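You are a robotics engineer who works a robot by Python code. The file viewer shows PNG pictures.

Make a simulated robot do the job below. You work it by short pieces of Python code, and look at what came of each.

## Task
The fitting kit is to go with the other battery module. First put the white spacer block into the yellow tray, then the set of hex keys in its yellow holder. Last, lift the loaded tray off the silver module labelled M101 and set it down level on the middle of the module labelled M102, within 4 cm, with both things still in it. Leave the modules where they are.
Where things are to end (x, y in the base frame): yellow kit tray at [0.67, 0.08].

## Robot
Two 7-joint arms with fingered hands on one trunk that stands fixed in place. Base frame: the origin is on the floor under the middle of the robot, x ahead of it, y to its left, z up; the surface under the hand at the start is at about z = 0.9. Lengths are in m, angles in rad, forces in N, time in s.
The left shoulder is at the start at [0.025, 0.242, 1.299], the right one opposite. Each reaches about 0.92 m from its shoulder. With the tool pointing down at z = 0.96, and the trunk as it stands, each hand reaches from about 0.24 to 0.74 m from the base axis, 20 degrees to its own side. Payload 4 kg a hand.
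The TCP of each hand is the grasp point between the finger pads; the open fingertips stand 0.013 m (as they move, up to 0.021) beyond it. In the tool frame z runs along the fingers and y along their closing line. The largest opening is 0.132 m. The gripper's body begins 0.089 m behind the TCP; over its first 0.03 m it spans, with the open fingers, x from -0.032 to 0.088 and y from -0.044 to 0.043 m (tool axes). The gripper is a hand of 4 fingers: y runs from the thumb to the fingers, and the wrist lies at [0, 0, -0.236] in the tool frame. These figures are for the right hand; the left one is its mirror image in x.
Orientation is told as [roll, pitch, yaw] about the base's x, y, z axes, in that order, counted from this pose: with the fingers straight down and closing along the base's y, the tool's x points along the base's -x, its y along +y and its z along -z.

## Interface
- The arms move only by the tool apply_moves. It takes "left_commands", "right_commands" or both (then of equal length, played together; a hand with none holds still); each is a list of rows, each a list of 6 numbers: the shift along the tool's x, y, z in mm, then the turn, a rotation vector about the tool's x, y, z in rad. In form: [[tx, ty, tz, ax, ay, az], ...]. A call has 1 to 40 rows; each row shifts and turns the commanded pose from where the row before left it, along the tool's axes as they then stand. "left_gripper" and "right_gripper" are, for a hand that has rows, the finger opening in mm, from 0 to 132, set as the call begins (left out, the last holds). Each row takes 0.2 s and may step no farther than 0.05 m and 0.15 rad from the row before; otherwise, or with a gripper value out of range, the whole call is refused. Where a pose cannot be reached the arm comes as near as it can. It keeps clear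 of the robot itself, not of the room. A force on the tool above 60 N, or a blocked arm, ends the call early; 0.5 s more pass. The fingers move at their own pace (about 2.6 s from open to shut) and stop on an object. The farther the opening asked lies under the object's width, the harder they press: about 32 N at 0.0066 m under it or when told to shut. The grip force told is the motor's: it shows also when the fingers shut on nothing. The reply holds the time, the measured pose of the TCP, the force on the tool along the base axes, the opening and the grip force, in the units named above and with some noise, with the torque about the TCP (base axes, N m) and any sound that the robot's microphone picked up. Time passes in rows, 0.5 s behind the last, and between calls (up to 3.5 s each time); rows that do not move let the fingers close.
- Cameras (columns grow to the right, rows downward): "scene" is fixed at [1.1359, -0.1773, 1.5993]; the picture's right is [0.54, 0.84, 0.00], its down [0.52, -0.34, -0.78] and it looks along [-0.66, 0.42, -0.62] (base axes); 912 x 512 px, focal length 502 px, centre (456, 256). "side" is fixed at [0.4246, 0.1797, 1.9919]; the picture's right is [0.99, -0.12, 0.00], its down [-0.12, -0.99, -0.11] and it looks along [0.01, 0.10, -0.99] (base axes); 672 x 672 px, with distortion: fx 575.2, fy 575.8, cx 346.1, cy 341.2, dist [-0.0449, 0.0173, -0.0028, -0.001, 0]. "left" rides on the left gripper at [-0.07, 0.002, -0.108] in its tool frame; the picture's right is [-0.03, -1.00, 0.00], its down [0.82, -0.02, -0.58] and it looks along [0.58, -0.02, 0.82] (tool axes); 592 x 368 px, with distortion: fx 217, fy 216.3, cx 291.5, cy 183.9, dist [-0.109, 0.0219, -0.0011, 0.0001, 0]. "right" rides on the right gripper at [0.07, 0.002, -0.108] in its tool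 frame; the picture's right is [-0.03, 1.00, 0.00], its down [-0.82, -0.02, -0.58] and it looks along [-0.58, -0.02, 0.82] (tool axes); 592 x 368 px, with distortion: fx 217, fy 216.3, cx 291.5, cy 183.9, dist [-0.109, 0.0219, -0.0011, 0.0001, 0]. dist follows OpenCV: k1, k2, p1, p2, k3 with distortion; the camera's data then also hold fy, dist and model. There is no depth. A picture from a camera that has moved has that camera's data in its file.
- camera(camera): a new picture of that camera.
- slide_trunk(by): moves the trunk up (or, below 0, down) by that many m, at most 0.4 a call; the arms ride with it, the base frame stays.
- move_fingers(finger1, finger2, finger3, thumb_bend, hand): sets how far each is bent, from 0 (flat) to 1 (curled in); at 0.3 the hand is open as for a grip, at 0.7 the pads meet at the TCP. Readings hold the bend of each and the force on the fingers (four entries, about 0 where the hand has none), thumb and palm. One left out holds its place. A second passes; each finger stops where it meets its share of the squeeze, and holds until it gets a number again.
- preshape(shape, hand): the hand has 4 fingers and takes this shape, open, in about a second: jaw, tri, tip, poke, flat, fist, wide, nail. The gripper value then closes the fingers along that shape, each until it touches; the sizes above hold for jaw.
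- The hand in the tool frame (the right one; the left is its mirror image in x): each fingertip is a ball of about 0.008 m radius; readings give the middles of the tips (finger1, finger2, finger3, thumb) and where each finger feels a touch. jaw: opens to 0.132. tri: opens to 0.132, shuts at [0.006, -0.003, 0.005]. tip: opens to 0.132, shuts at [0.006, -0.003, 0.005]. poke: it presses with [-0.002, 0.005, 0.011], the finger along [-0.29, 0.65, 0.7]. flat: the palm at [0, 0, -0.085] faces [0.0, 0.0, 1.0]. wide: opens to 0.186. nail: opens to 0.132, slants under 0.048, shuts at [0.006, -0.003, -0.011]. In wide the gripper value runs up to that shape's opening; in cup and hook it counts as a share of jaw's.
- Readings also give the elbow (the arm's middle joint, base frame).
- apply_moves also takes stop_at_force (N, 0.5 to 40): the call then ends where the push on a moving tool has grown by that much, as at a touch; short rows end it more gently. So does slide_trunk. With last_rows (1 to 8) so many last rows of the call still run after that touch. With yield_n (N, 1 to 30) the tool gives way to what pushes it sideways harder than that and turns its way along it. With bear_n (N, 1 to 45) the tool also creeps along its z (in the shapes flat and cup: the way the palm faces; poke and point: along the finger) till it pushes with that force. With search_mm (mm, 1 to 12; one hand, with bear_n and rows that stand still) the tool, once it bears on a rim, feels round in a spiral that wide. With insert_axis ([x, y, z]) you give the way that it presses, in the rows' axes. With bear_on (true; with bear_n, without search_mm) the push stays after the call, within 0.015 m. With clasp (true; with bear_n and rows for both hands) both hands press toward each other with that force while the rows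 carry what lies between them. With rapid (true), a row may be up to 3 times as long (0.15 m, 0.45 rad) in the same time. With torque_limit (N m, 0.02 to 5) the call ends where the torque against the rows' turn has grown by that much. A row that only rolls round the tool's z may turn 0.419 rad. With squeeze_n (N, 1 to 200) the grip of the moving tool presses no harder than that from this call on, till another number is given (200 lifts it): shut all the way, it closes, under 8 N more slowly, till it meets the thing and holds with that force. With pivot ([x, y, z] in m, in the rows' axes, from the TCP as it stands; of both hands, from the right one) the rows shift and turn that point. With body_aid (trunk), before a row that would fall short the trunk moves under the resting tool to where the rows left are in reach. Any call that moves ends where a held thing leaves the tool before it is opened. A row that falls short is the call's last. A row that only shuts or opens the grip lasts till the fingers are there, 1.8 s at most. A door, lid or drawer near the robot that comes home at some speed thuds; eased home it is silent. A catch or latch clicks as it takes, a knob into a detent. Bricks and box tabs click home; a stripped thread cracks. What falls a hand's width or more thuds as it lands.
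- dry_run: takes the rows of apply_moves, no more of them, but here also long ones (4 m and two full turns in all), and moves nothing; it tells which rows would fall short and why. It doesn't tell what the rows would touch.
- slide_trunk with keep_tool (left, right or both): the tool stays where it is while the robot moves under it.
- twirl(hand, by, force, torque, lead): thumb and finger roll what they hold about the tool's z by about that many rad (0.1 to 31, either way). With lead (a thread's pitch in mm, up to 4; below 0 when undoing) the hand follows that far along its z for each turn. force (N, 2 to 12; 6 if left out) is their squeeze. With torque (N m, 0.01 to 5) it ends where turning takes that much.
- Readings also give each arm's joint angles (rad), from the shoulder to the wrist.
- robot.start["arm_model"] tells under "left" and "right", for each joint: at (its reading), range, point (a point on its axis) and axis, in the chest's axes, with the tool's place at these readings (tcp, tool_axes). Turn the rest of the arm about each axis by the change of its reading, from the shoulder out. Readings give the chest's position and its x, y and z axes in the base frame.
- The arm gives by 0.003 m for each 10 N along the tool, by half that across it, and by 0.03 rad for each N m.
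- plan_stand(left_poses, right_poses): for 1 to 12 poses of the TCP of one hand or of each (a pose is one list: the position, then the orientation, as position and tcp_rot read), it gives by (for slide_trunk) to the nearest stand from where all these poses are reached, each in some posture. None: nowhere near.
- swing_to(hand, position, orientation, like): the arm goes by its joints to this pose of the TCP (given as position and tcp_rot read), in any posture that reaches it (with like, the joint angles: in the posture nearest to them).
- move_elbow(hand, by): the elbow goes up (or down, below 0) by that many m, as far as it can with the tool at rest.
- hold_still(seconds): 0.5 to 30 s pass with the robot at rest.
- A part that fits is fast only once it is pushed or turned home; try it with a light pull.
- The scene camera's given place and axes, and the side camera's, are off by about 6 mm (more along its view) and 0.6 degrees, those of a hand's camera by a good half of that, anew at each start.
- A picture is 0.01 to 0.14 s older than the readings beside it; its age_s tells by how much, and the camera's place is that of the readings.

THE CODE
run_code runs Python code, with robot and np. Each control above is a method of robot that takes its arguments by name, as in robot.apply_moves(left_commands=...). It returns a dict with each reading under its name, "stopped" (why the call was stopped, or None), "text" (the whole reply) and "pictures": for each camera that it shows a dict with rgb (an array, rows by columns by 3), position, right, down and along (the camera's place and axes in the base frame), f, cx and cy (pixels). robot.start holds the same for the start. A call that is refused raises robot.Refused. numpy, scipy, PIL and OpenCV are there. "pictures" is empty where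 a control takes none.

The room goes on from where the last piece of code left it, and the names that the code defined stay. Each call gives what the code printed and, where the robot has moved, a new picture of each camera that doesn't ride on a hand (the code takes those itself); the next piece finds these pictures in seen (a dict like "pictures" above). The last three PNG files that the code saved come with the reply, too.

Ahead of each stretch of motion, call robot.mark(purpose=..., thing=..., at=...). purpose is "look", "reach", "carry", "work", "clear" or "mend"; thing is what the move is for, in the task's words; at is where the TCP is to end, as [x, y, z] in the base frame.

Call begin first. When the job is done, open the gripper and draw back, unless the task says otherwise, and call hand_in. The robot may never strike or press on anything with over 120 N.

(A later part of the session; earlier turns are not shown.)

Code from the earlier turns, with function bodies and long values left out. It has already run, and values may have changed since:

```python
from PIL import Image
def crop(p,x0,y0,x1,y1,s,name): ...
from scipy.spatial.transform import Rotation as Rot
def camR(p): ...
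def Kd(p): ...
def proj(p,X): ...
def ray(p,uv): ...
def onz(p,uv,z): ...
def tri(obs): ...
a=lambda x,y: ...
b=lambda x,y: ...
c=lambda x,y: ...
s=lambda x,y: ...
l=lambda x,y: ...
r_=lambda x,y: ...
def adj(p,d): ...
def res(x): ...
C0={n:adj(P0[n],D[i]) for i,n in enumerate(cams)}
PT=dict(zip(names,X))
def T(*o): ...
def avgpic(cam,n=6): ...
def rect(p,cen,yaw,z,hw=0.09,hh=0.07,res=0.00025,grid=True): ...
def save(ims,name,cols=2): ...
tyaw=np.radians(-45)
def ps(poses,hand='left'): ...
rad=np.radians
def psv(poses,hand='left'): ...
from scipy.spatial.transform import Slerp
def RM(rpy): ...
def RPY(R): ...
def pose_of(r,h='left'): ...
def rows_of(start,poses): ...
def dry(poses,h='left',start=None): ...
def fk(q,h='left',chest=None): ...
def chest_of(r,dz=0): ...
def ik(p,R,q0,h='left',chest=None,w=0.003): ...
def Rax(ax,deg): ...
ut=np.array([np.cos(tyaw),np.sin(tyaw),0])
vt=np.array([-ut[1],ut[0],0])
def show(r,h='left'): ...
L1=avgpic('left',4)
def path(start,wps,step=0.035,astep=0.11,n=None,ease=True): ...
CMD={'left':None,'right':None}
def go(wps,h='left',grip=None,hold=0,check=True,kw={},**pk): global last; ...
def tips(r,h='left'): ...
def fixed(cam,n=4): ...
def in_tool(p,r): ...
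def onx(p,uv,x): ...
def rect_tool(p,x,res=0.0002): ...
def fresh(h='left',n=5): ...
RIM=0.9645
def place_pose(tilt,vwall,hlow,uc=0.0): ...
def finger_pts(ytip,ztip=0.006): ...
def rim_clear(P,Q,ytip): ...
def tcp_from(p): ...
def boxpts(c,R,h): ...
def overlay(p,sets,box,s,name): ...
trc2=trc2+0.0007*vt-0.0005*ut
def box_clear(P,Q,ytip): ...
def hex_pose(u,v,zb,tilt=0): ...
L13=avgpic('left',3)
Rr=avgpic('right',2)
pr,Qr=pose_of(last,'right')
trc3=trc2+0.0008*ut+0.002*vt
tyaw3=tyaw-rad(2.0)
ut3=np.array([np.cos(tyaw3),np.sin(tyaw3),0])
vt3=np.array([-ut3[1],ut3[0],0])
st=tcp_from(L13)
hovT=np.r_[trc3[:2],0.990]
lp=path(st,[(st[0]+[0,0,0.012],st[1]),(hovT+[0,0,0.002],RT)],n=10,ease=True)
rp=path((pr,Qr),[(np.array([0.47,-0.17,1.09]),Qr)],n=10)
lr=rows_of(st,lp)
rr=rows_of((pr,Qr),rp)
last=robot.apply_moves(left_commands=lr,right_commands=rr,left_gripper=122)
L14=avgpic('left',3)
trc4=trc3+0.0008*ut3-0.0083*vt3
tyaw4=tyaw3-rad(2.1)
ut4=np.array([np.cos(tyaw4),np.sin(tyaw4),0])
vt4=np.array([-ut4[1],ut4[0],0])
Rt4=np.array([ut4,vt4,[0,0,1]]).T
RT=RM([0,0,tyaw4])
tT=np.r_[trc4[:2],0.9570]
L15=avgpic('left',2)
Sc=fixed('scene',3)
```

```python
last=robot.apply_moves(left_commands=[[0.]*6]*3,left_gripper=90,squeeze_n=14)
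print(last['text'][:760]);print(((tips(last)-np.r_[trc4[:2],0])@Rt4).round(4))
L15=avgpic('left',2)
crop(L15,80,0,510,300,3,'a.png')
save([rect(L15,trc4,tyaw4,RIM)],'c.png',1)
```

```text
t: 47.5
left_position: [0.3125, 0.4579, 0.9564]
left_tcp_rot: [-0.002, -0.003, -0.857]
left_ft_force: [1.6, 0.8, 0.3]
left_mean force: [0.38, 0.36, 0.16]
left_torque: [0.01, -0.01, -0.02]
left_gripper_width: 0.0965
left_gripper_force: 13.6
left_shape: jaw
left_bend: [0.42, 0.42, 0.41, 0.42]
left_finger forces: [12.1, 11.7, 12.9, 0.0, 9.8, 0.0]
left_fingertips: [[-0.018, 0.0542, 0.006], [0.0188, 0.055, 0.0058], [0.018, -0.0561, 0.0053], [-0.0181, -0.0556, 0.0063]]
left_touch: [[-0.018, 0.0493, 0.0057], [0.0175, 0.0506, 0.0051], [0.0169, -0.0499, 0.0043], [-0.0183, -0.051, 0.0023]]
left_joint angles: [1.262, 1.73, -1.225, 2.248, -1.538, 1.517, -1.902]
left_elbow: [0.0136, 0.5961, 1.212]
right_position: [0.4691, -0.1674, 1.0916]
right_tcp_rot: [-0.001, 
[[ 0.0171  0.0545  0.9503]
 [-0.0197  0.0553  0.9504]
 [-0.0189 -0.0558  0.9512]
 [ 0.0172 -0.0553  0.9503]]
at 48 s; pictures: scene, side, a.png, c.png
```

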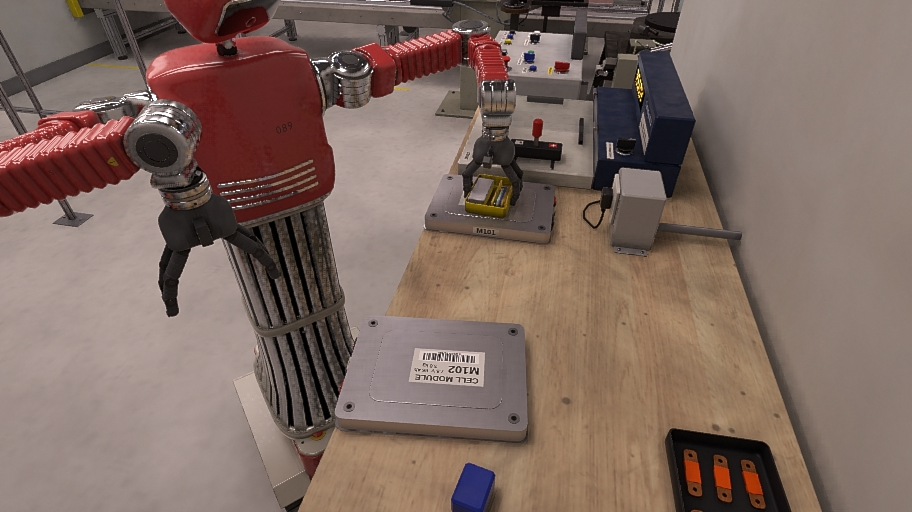

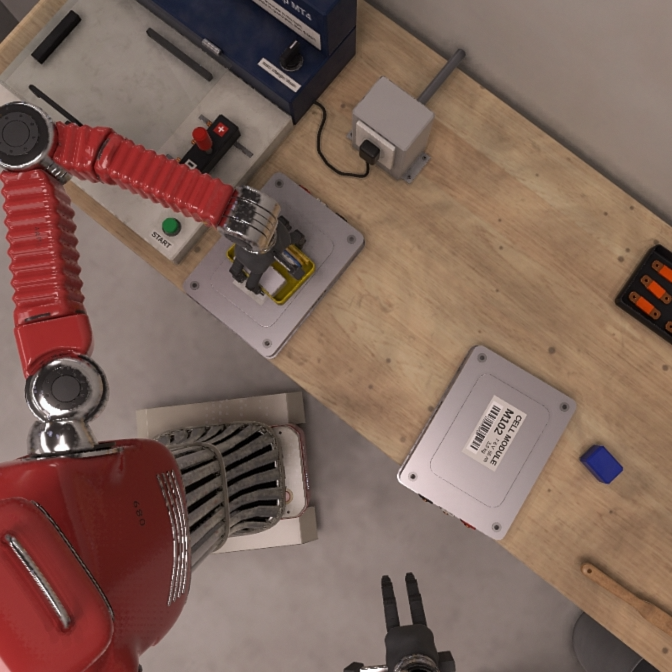

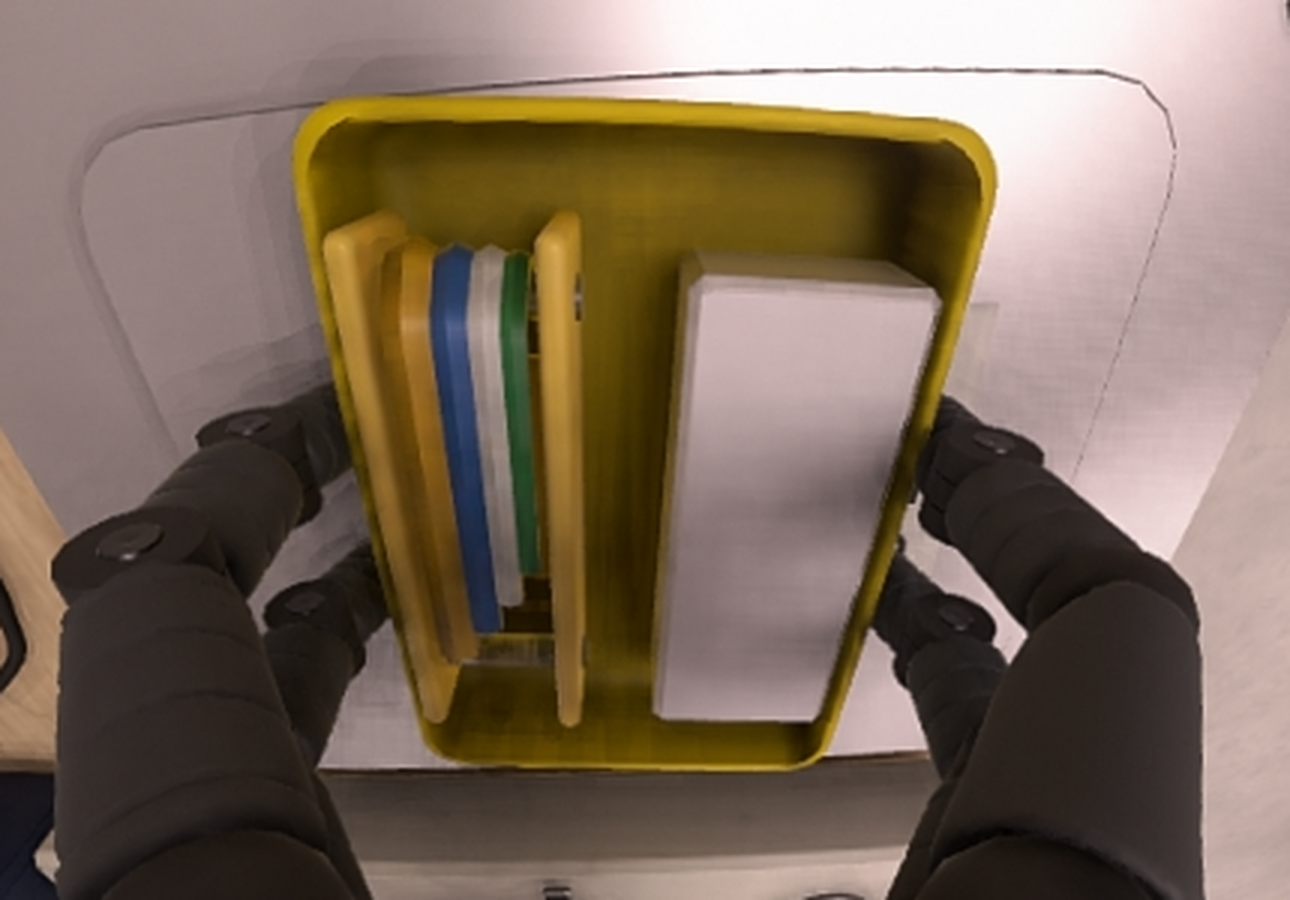

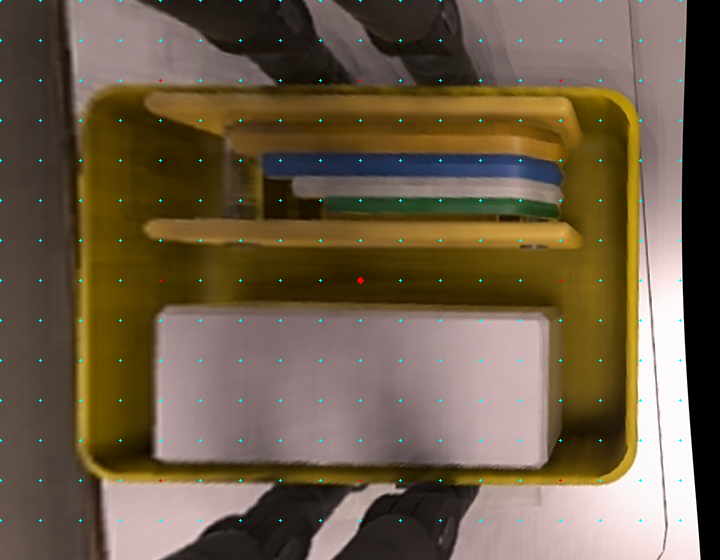

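```python
Sd=fixed('side',3)
M2=np.mean([PT[k] for k in 'ABCD'],0); d=(PT['B']-PT['A'])+(PT['C']-PT['D']); m2yaw=np.arctan2(d[1],d[0])-np.pi/2
print(M2,np.degrees(m2yaw),proj(Sd,np.array([PT[k] for k in 'ABCD'])).round(1))
Pg,Qg=tcp_from(L15); CMD['left']=(Pg,Qg)
offT=Qg.T@(np.r_[(trc4-0.0005*ut4-0.001*vt4)[:2],0.9342]-Pg)
QF=Rax([0,0,1],np.degrees(m2yaw-tyaw4))@Qg; PF=M2-QF@offT; print(PF)
sl=Slerp([0,1],Rot.from_matrix([Qg,QF]))
wps=[(Pg+[0.002,-0.002,0.028],Qg),(Pg+0.2*(PF-Pg)+[0,0,0.055],sl(0.2).as_matrix()),(Pg+0.8*(PF-Pg)+[0,0,0.052],sl(0.8).as_matrix()),(PF+[0,0,0.022],QF)]
robot.mark(purpose='carry',thing='loaded yellow kit tray',at=PF.tolist())
go(wps,step=0.022,astep=0.08)
show(last)
L16=avgpic('left',3);Sc=fixed('scene',3);Sd=fixed('side',3)
Pn,Qn=tcp_from(L16);print(Pn-PF,Rot.from_matrix(Qn@QF.T).as_rotvec())
TB=boxpts(Pn+Qn@offT+[0,0,.0152],Qn@Qg.T@Rt4,np.array([.07,.05,.0152]))
crop(L16,0,0,592,368,2,'a.png');overlay(Sc,[(TB,'cyan')],(320,230,560,450),4.5,'b.png')
```

```text
[0.67272034 0.08430552 0.93411048] -37.661120283726916 [[412.6 476.5]
 [481.9 357.8]
 [564.2 407.2]
 [496.4 527.6]]
[0.67308058 0.0846471  0.95674608]
28 rows; err mm [-0.5  1.  -0.6] rot [ 0.004 -0.002 -0.003]
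stopped None t 53.5
  position [0.6726, 0.0856, 0.9781]
  tcp_rot [0.001, 0.001, -0.662]
  ft_force [0.6, -0.2, -3.3]
  torque [0.02, 0.03, -0.04]
  gripper_width 0.0964
  gripper_force 14.2
  bend [0.42, 0.42, 0.41, 0.42]
  finger forces [11.7, 11.3, 13.0, 0.0, 10.1, 0.1]
  fingertips [[-0.018, 0.0542, 0.006], [0.0188, 0.055, 0.0058], [0.018, -0.0561, 0.0053], [-0.0181, -0.0556, 0.0063]]
  joint angles [1.611, 0.117, -1.374, 0.768, -1.731, 1.686, -1.593]
  elbow [0.3906, 0.2564, 1.1826]
[ 0.00028242 -0.00075705  0.02100453] [ 0.00445855 -0.00124536 -0.00230644]
at 54 s; pictures: scene, side, a.png, b.png
```

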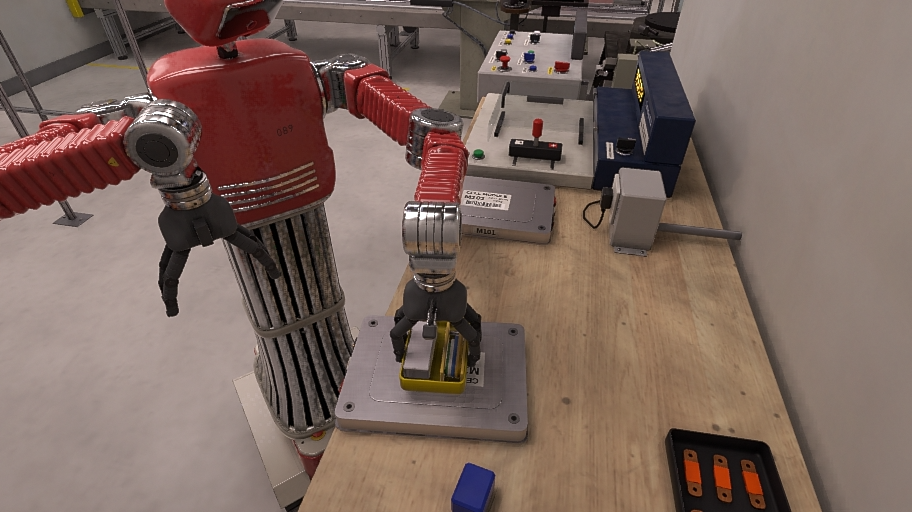

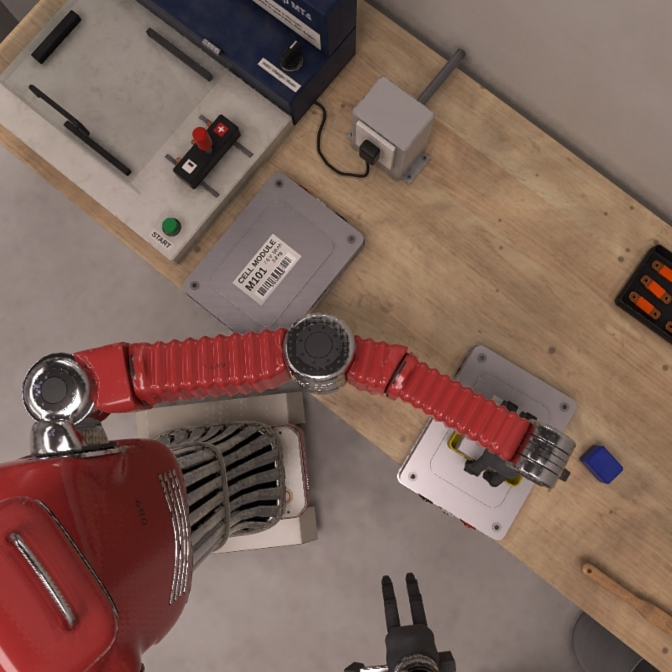

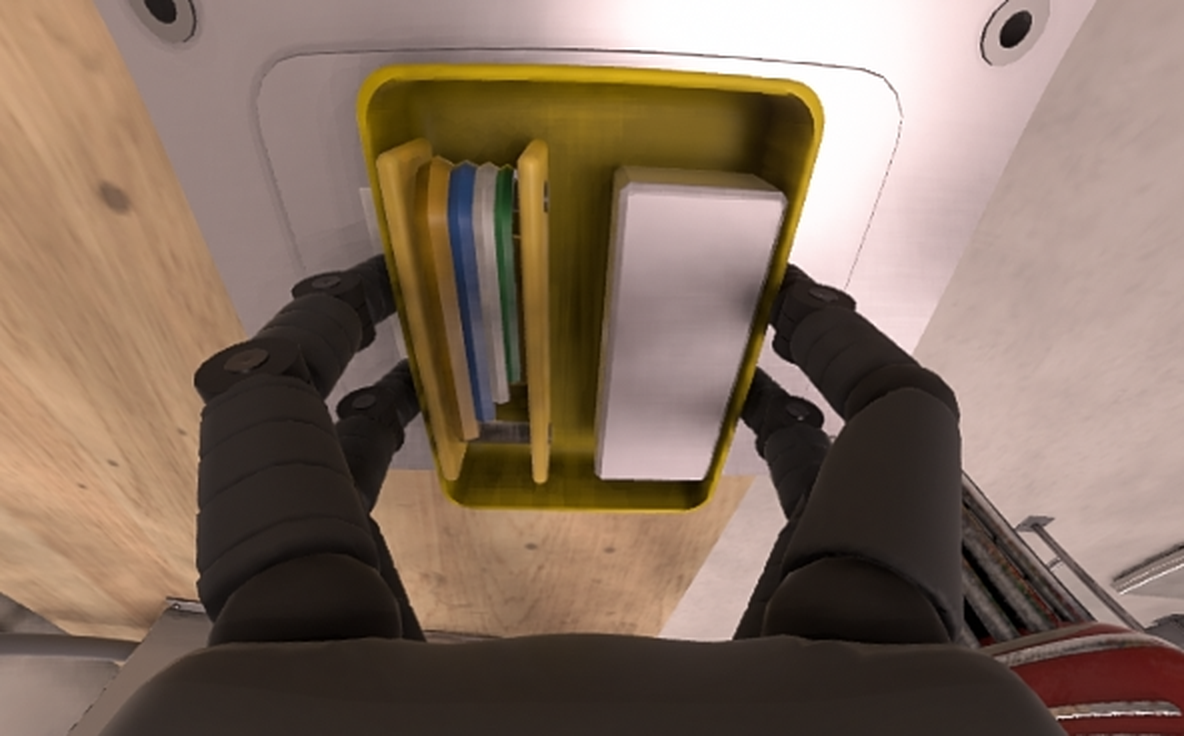

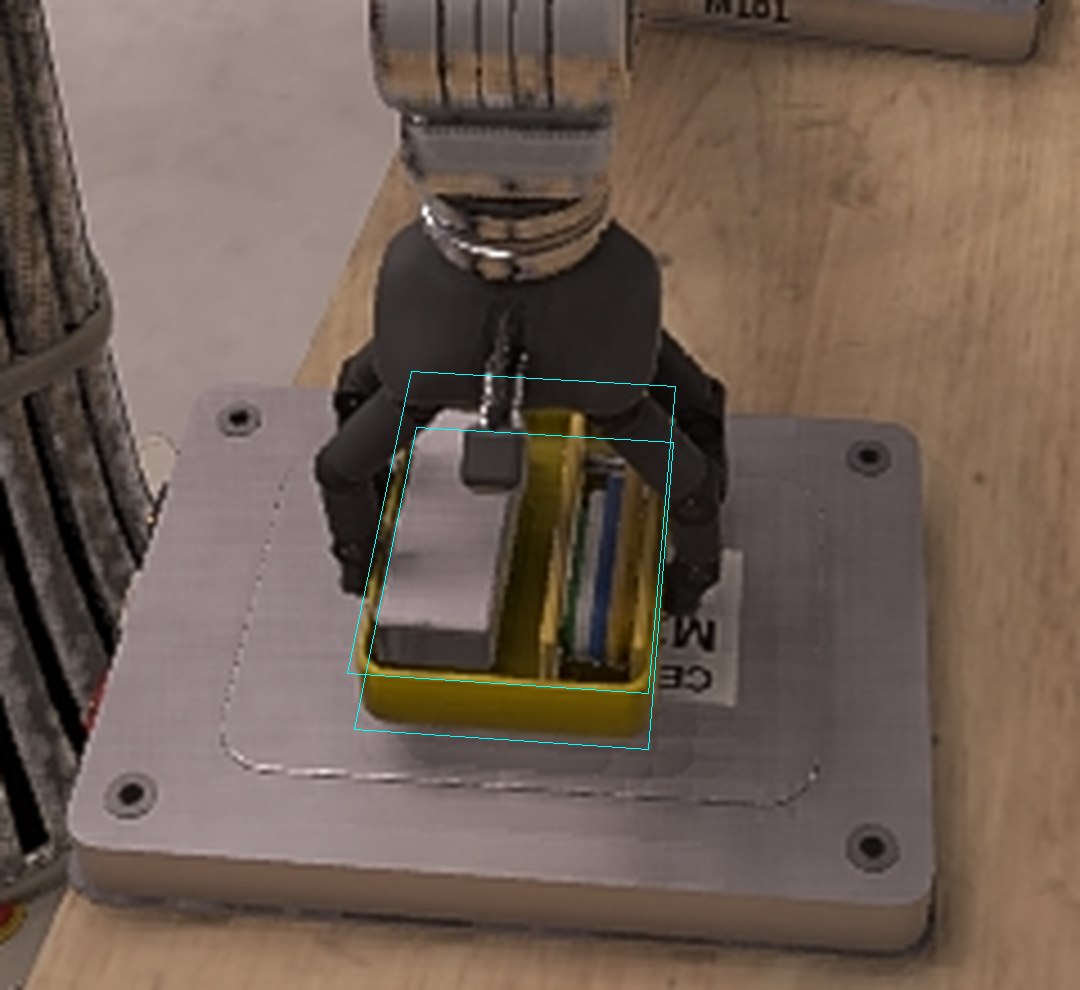

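```python
st=CMD['left']
zs=[0.005,0.010,0.0145,0.018,0.020,0.0215,0.023,0.0245]
poses=[(st[0]-[0,0,z],st[1]) for z in zs]
last=robot.apply_moves(left_commands=rows_of(st,poses),stop_at_force=4); CMD['left']=None
print(last['text'][:900])
L17=avgpic('left',2);Sc=fixed('scene',3)
print(tcp_from(L17)[0]-PF)
crop(Sc,320,230,560,450,4.5,'b.png')
```

```text
t: 55.6
left_position: [0.6723, 0.0843, 0.9576]
left_tcp_rot: [-0.001, 0.001, -0.662]
left_ft_force: [-0.8, 0.2, -1.7]
left_torque: [-0.11, 0.04, -0.01]
left_gripper_width: 0.0964
left_gripper_force: 14.2
left_shape: jaw
left_bend: [0.42, 0.42, 0.41, 0.42]
left_finger forces: [12.1, 11.4, 13.0, 0.0, 10.2, 0.0]
left_fingertips: [[-0.018, 0.0542, 0.006], [0.0188, 0.055, 0.0058], [0.018, -0.0561, 0.0053], [-0.0181, -0.0556, 0.0063]]
left_touch: [[-0.0176, 0.0492, 0.0059], [0.0183, 0.0489, 0.0052], [0.018, -0.0512, 0.0052], [-0.0183, -0.051, 0.0023]]
left_joint angles: [1.583, 0.119, -1.384, 0.77, -1.738, 1.656, -1.593]
left_elbow: [0.3928, 0.2549, 1.1717]
right_position: [0.4695, -0.1675, 1.0918]
right_tcp_rot: [-0.001, 0.002, 0.0]
right_ft_force: [0.6, 0.4, -0.3]
right_torque: [0.01, 0.02, -0.01]
right_gripper_width: 0.1321
right_gripper_force: 0.1
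right_shape: jaw
right_bend: [0.3, 0.3, 0
[ 0.00042181 -0.00125659 -0.00040292]
at 56 s; pictures: scene, side, b.png
```

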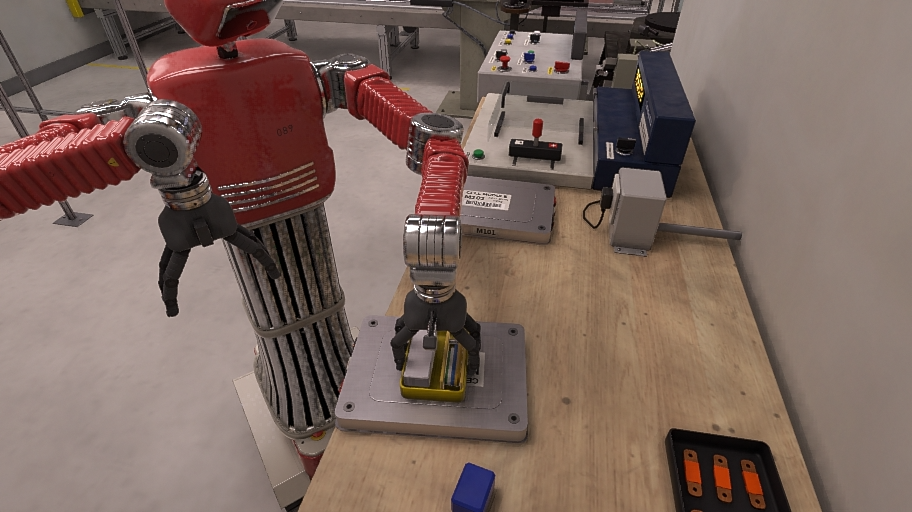

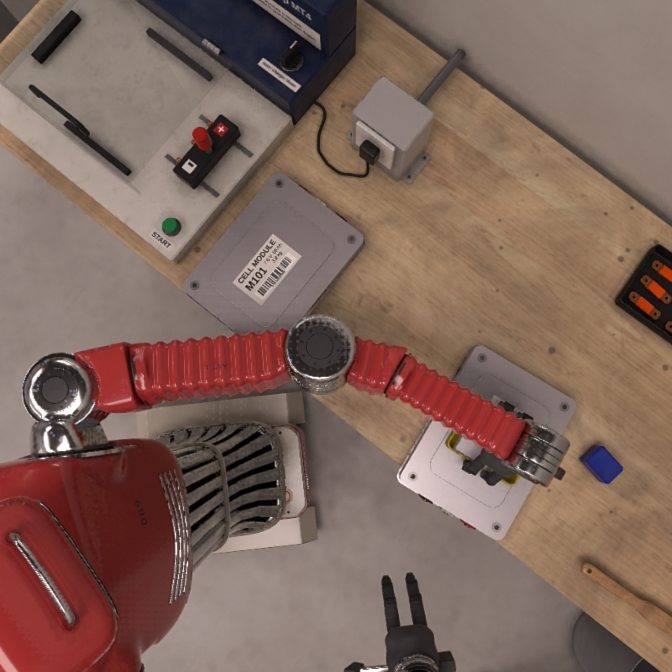

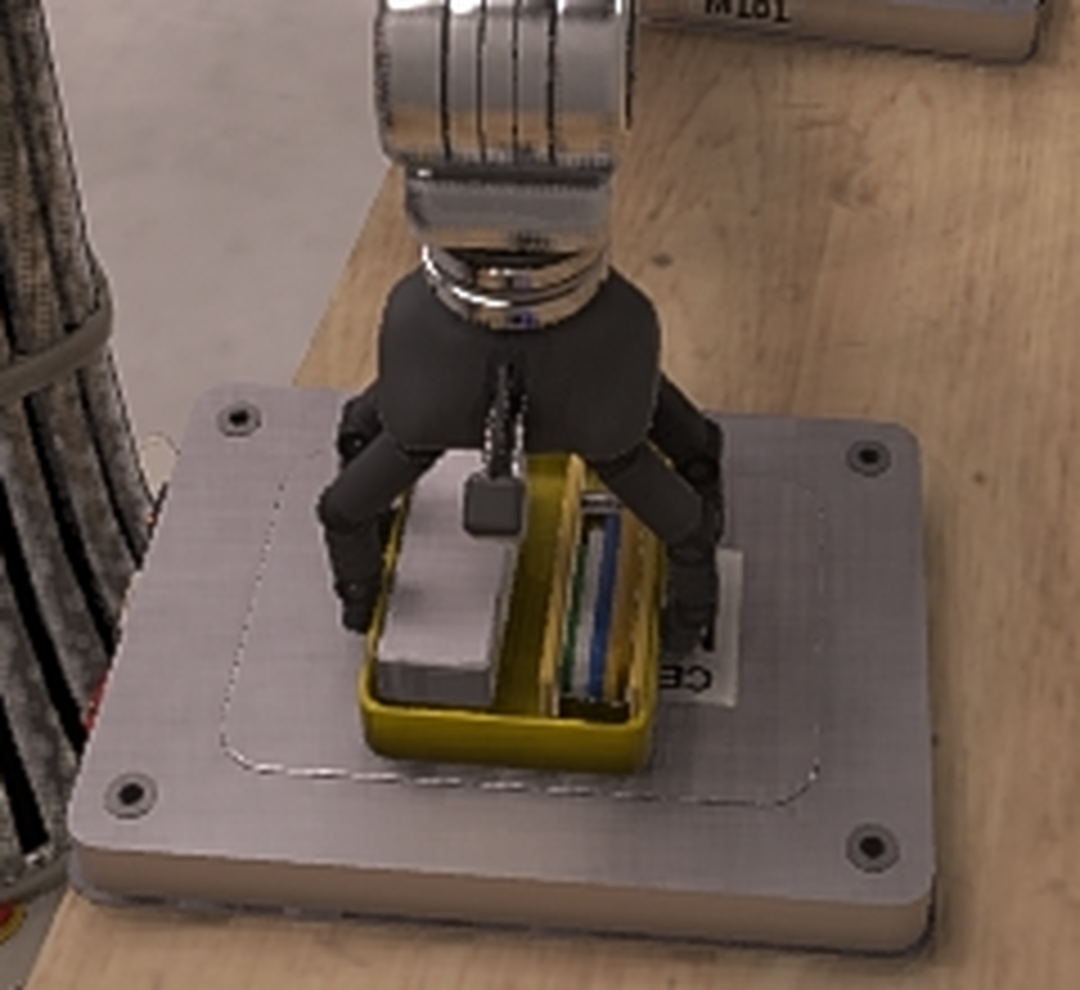

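```python
print(last['stopped'])
robot.mark(purpose='clear',thing='loaded yellow kit tray',at=PF.tolist())
last=robot.apply_moves(left_commands=[[0,0,1.0,0,0,0]]+[[0.]*6]*7,left_gripper=128)
show(last)
L18=avgpic('left',1);Sc=fixed('scene',2)
crop(L18,0,0,592,368,2,'a.png');crop(Sc,320,230,560,450,4.5,'b.png')
```

```text
stopped in row 8 (left hand): the force on the tool changed by as much as was asked; the commanded pose now lies on the row's line, as far along as the tool got
stopped None t 57.3
  position [0.6719, 0.0839, 0.9559]
  tcp_rot [-0.004, 0.004, -0.661]
  ft_force [0.8, -0.2, 0.1]
  torque [0.01, -0.02, 0.01]
  gripper_width 0.1278
  gripper_force 0.1
  bend [0.31, 0.31, 0.31, 0.31]
  finger forces [0.0, 0.1, 0.0, 0.1, 0.0, 0.1]
  fingertips [[-0.0177, 0.0716, 0.0047], [0.0186, 0.0712, 0.0044], [0.0182, -0.0725, 0.0053], [-0.0178, -0.0721, 0.0051]]
  joint angles [1.581, 0.117, -1.384, 0.768, -1.738, 1.656, -1.595]
  elbow [0.3928, 0.2549, 1.1717]
at 57 s; pictures: scene, side, a.png, b.png
```

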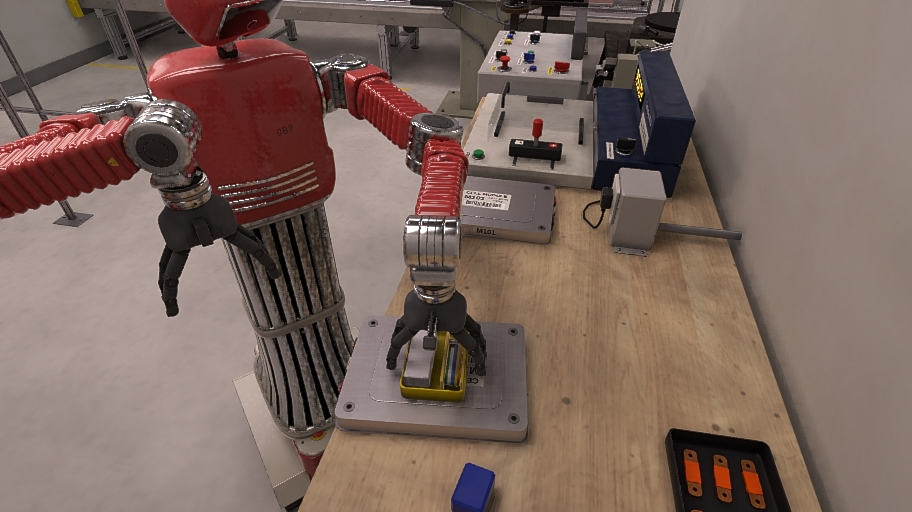

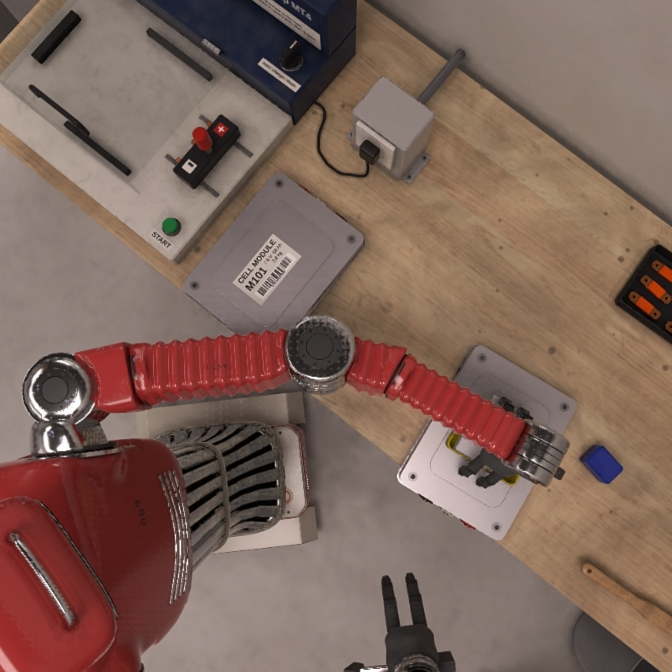

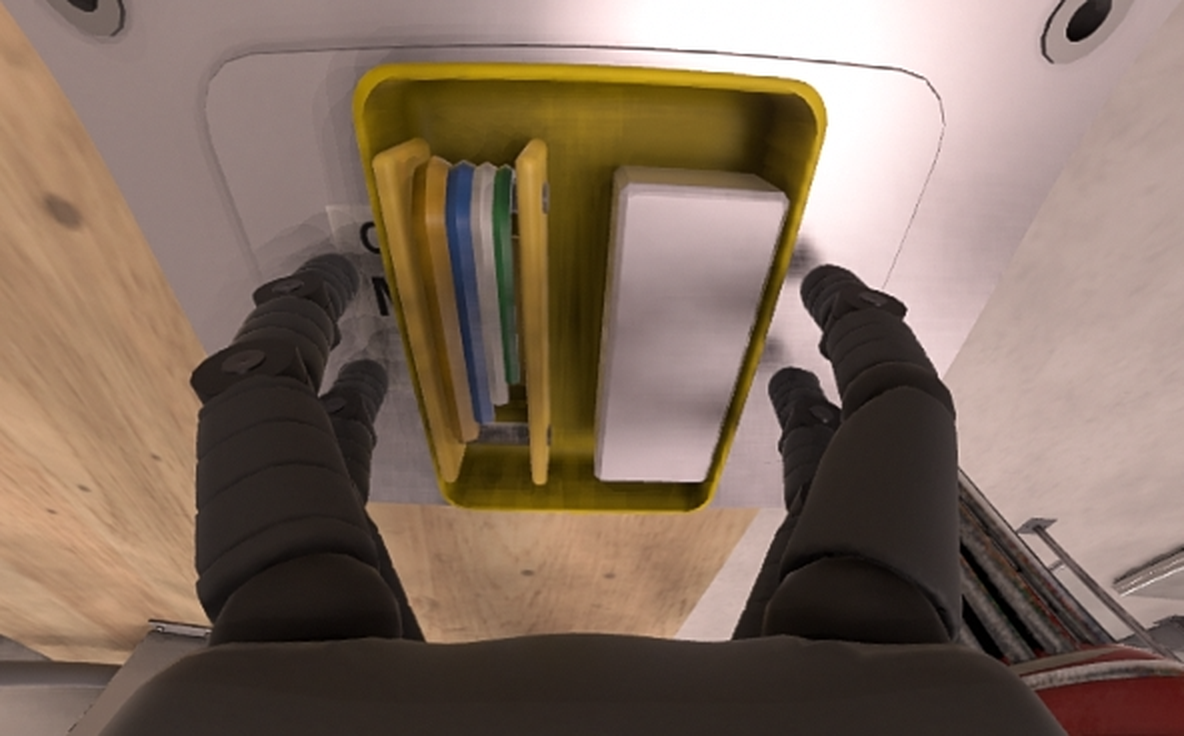

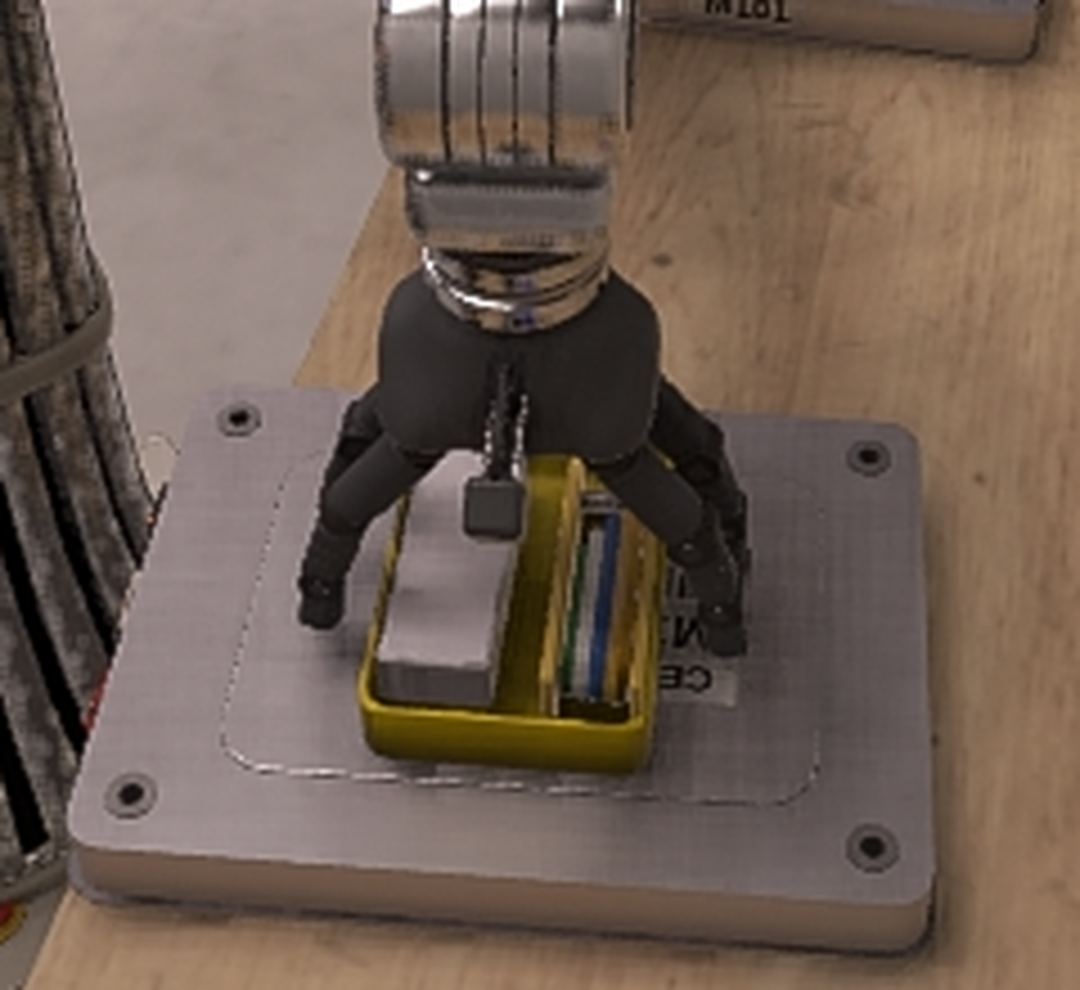

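```python
st=pose_of(last); CMD['left']=st
end=np.array([0.56,0.21,1.075])
robot.mark(purpose='clear',thing='loaded yellow kit tray',at=end.tolist())
go([(st[0]+[-0.001,0.001,0.04],st[1]),(st[0]+[-0.03,0.03,0.09],st[1]),(end,st[1])],step=0.028)
show(last)
Sc=fixed('scene',4);Sd=fixed('side',4)
save([rect(p,M2,m2yaw,RIM,hw=0.12,hh=0.15,res=0.0004) for p in [Sd,Sc]],'a.png')
for nm,p in [('scene',Sc),('side',Sd)]:
    df=np.abs(p['rgb'].astype(int)-C0[nm]['rgb']); Image.fromarray(np.clip(df*3,0,255).astype(np.uint8)).save(nm+'_d.png')
```

```text
11 rows; err mm [-0.9  1.6  1.3] rot [ 0.001 -0.006 -0.001]
stopped None t 60.0
  position [0.5591, 0.2116, 1.0763]
  tcp_rot [0.001, 0.0, -0.662]
  ft_force [0.0, -0.3, 0.2]
  torque [-0.03, 0.0, 0.0]
  gripper_width 0.128
  gripper_force 0.1
  bend [0.31, 0.31, 0.31, 0.31]
  finger forces [0.0, 0.0, 0.0, 0.0, 0.1, 0.1]
  fingertips [[-0.0177, 0.0716, 0.0047], [0.0186, 0.0712, 0.0044], [0.0182, -0.0725, 0.0053], [-0.0178, -0.0721, 0.0051]]
  joint angles [1.752, 0.661, -1.438, 1.517, -1.482, 1.784, -1.361]
  elbow [0.3297, 0.4392, 1.2414]
at 60 s; pictures: scene, side, a.png, scene_d.png, side_d.png
```

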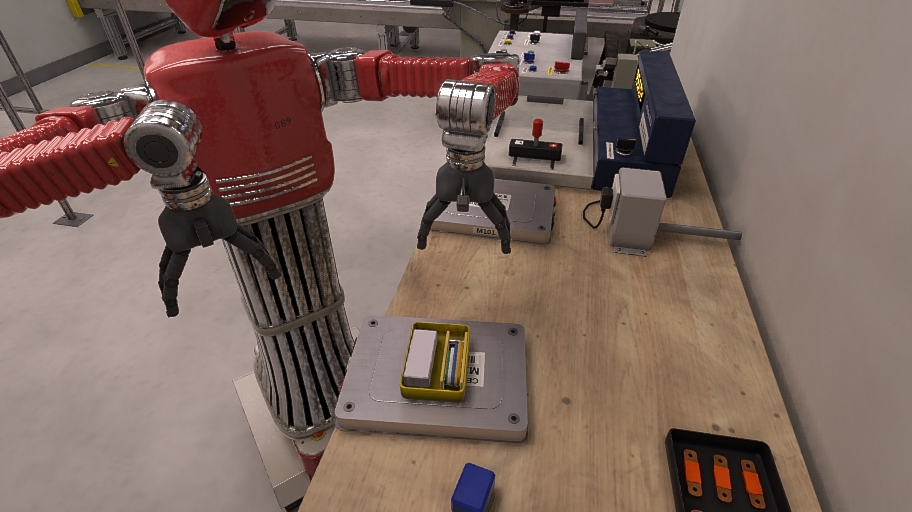

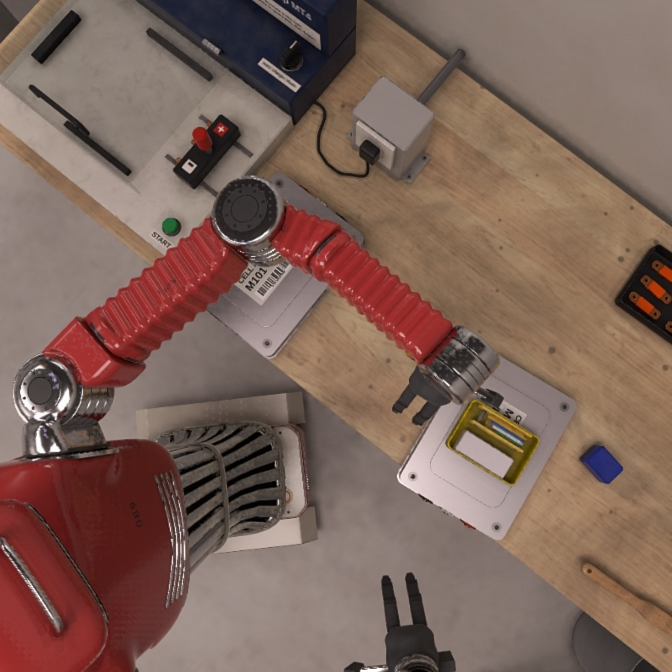

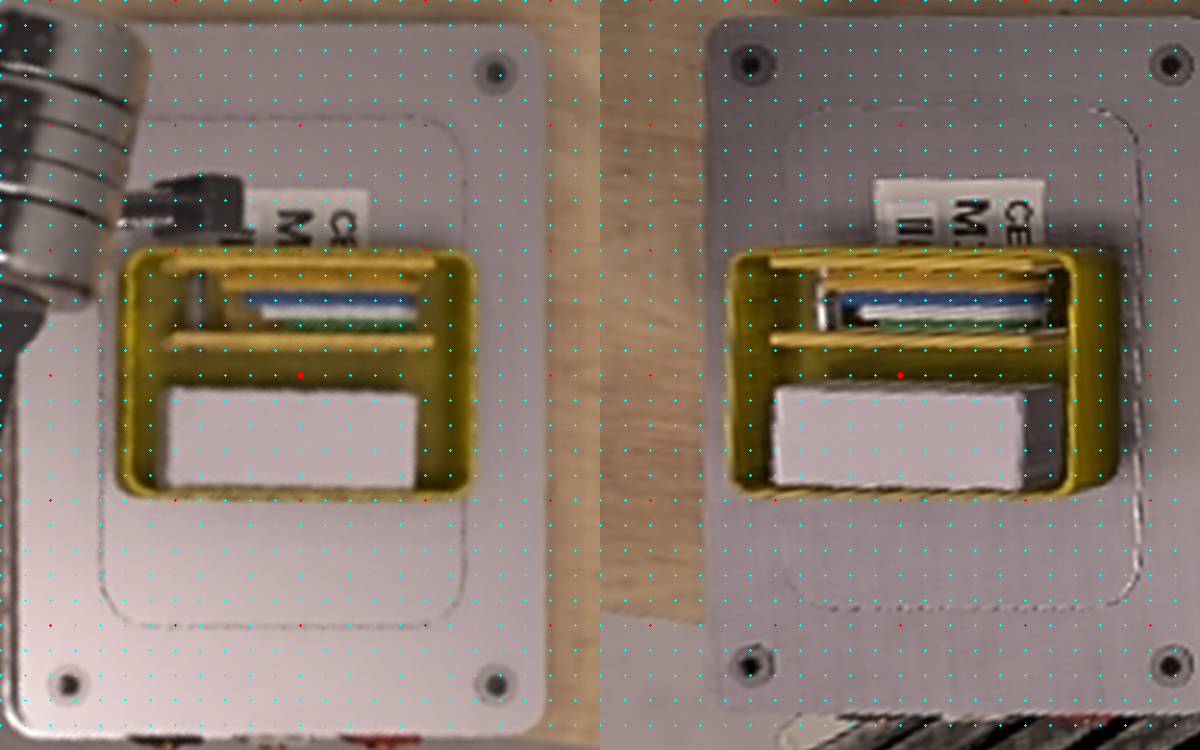

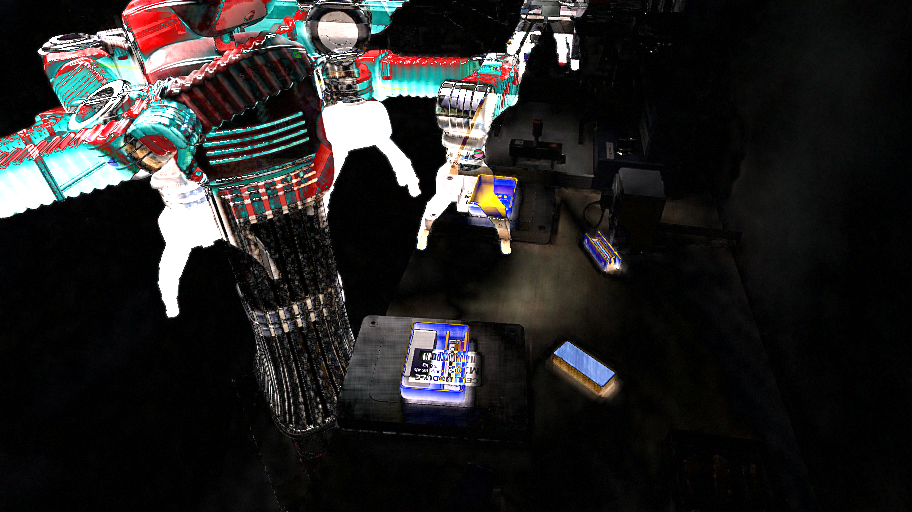

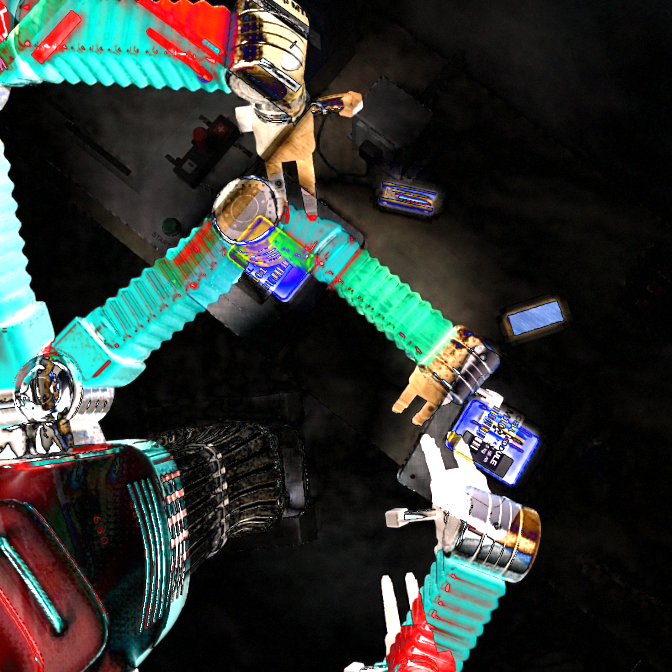

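Request:
hand_in()

```text
Handed in.
```

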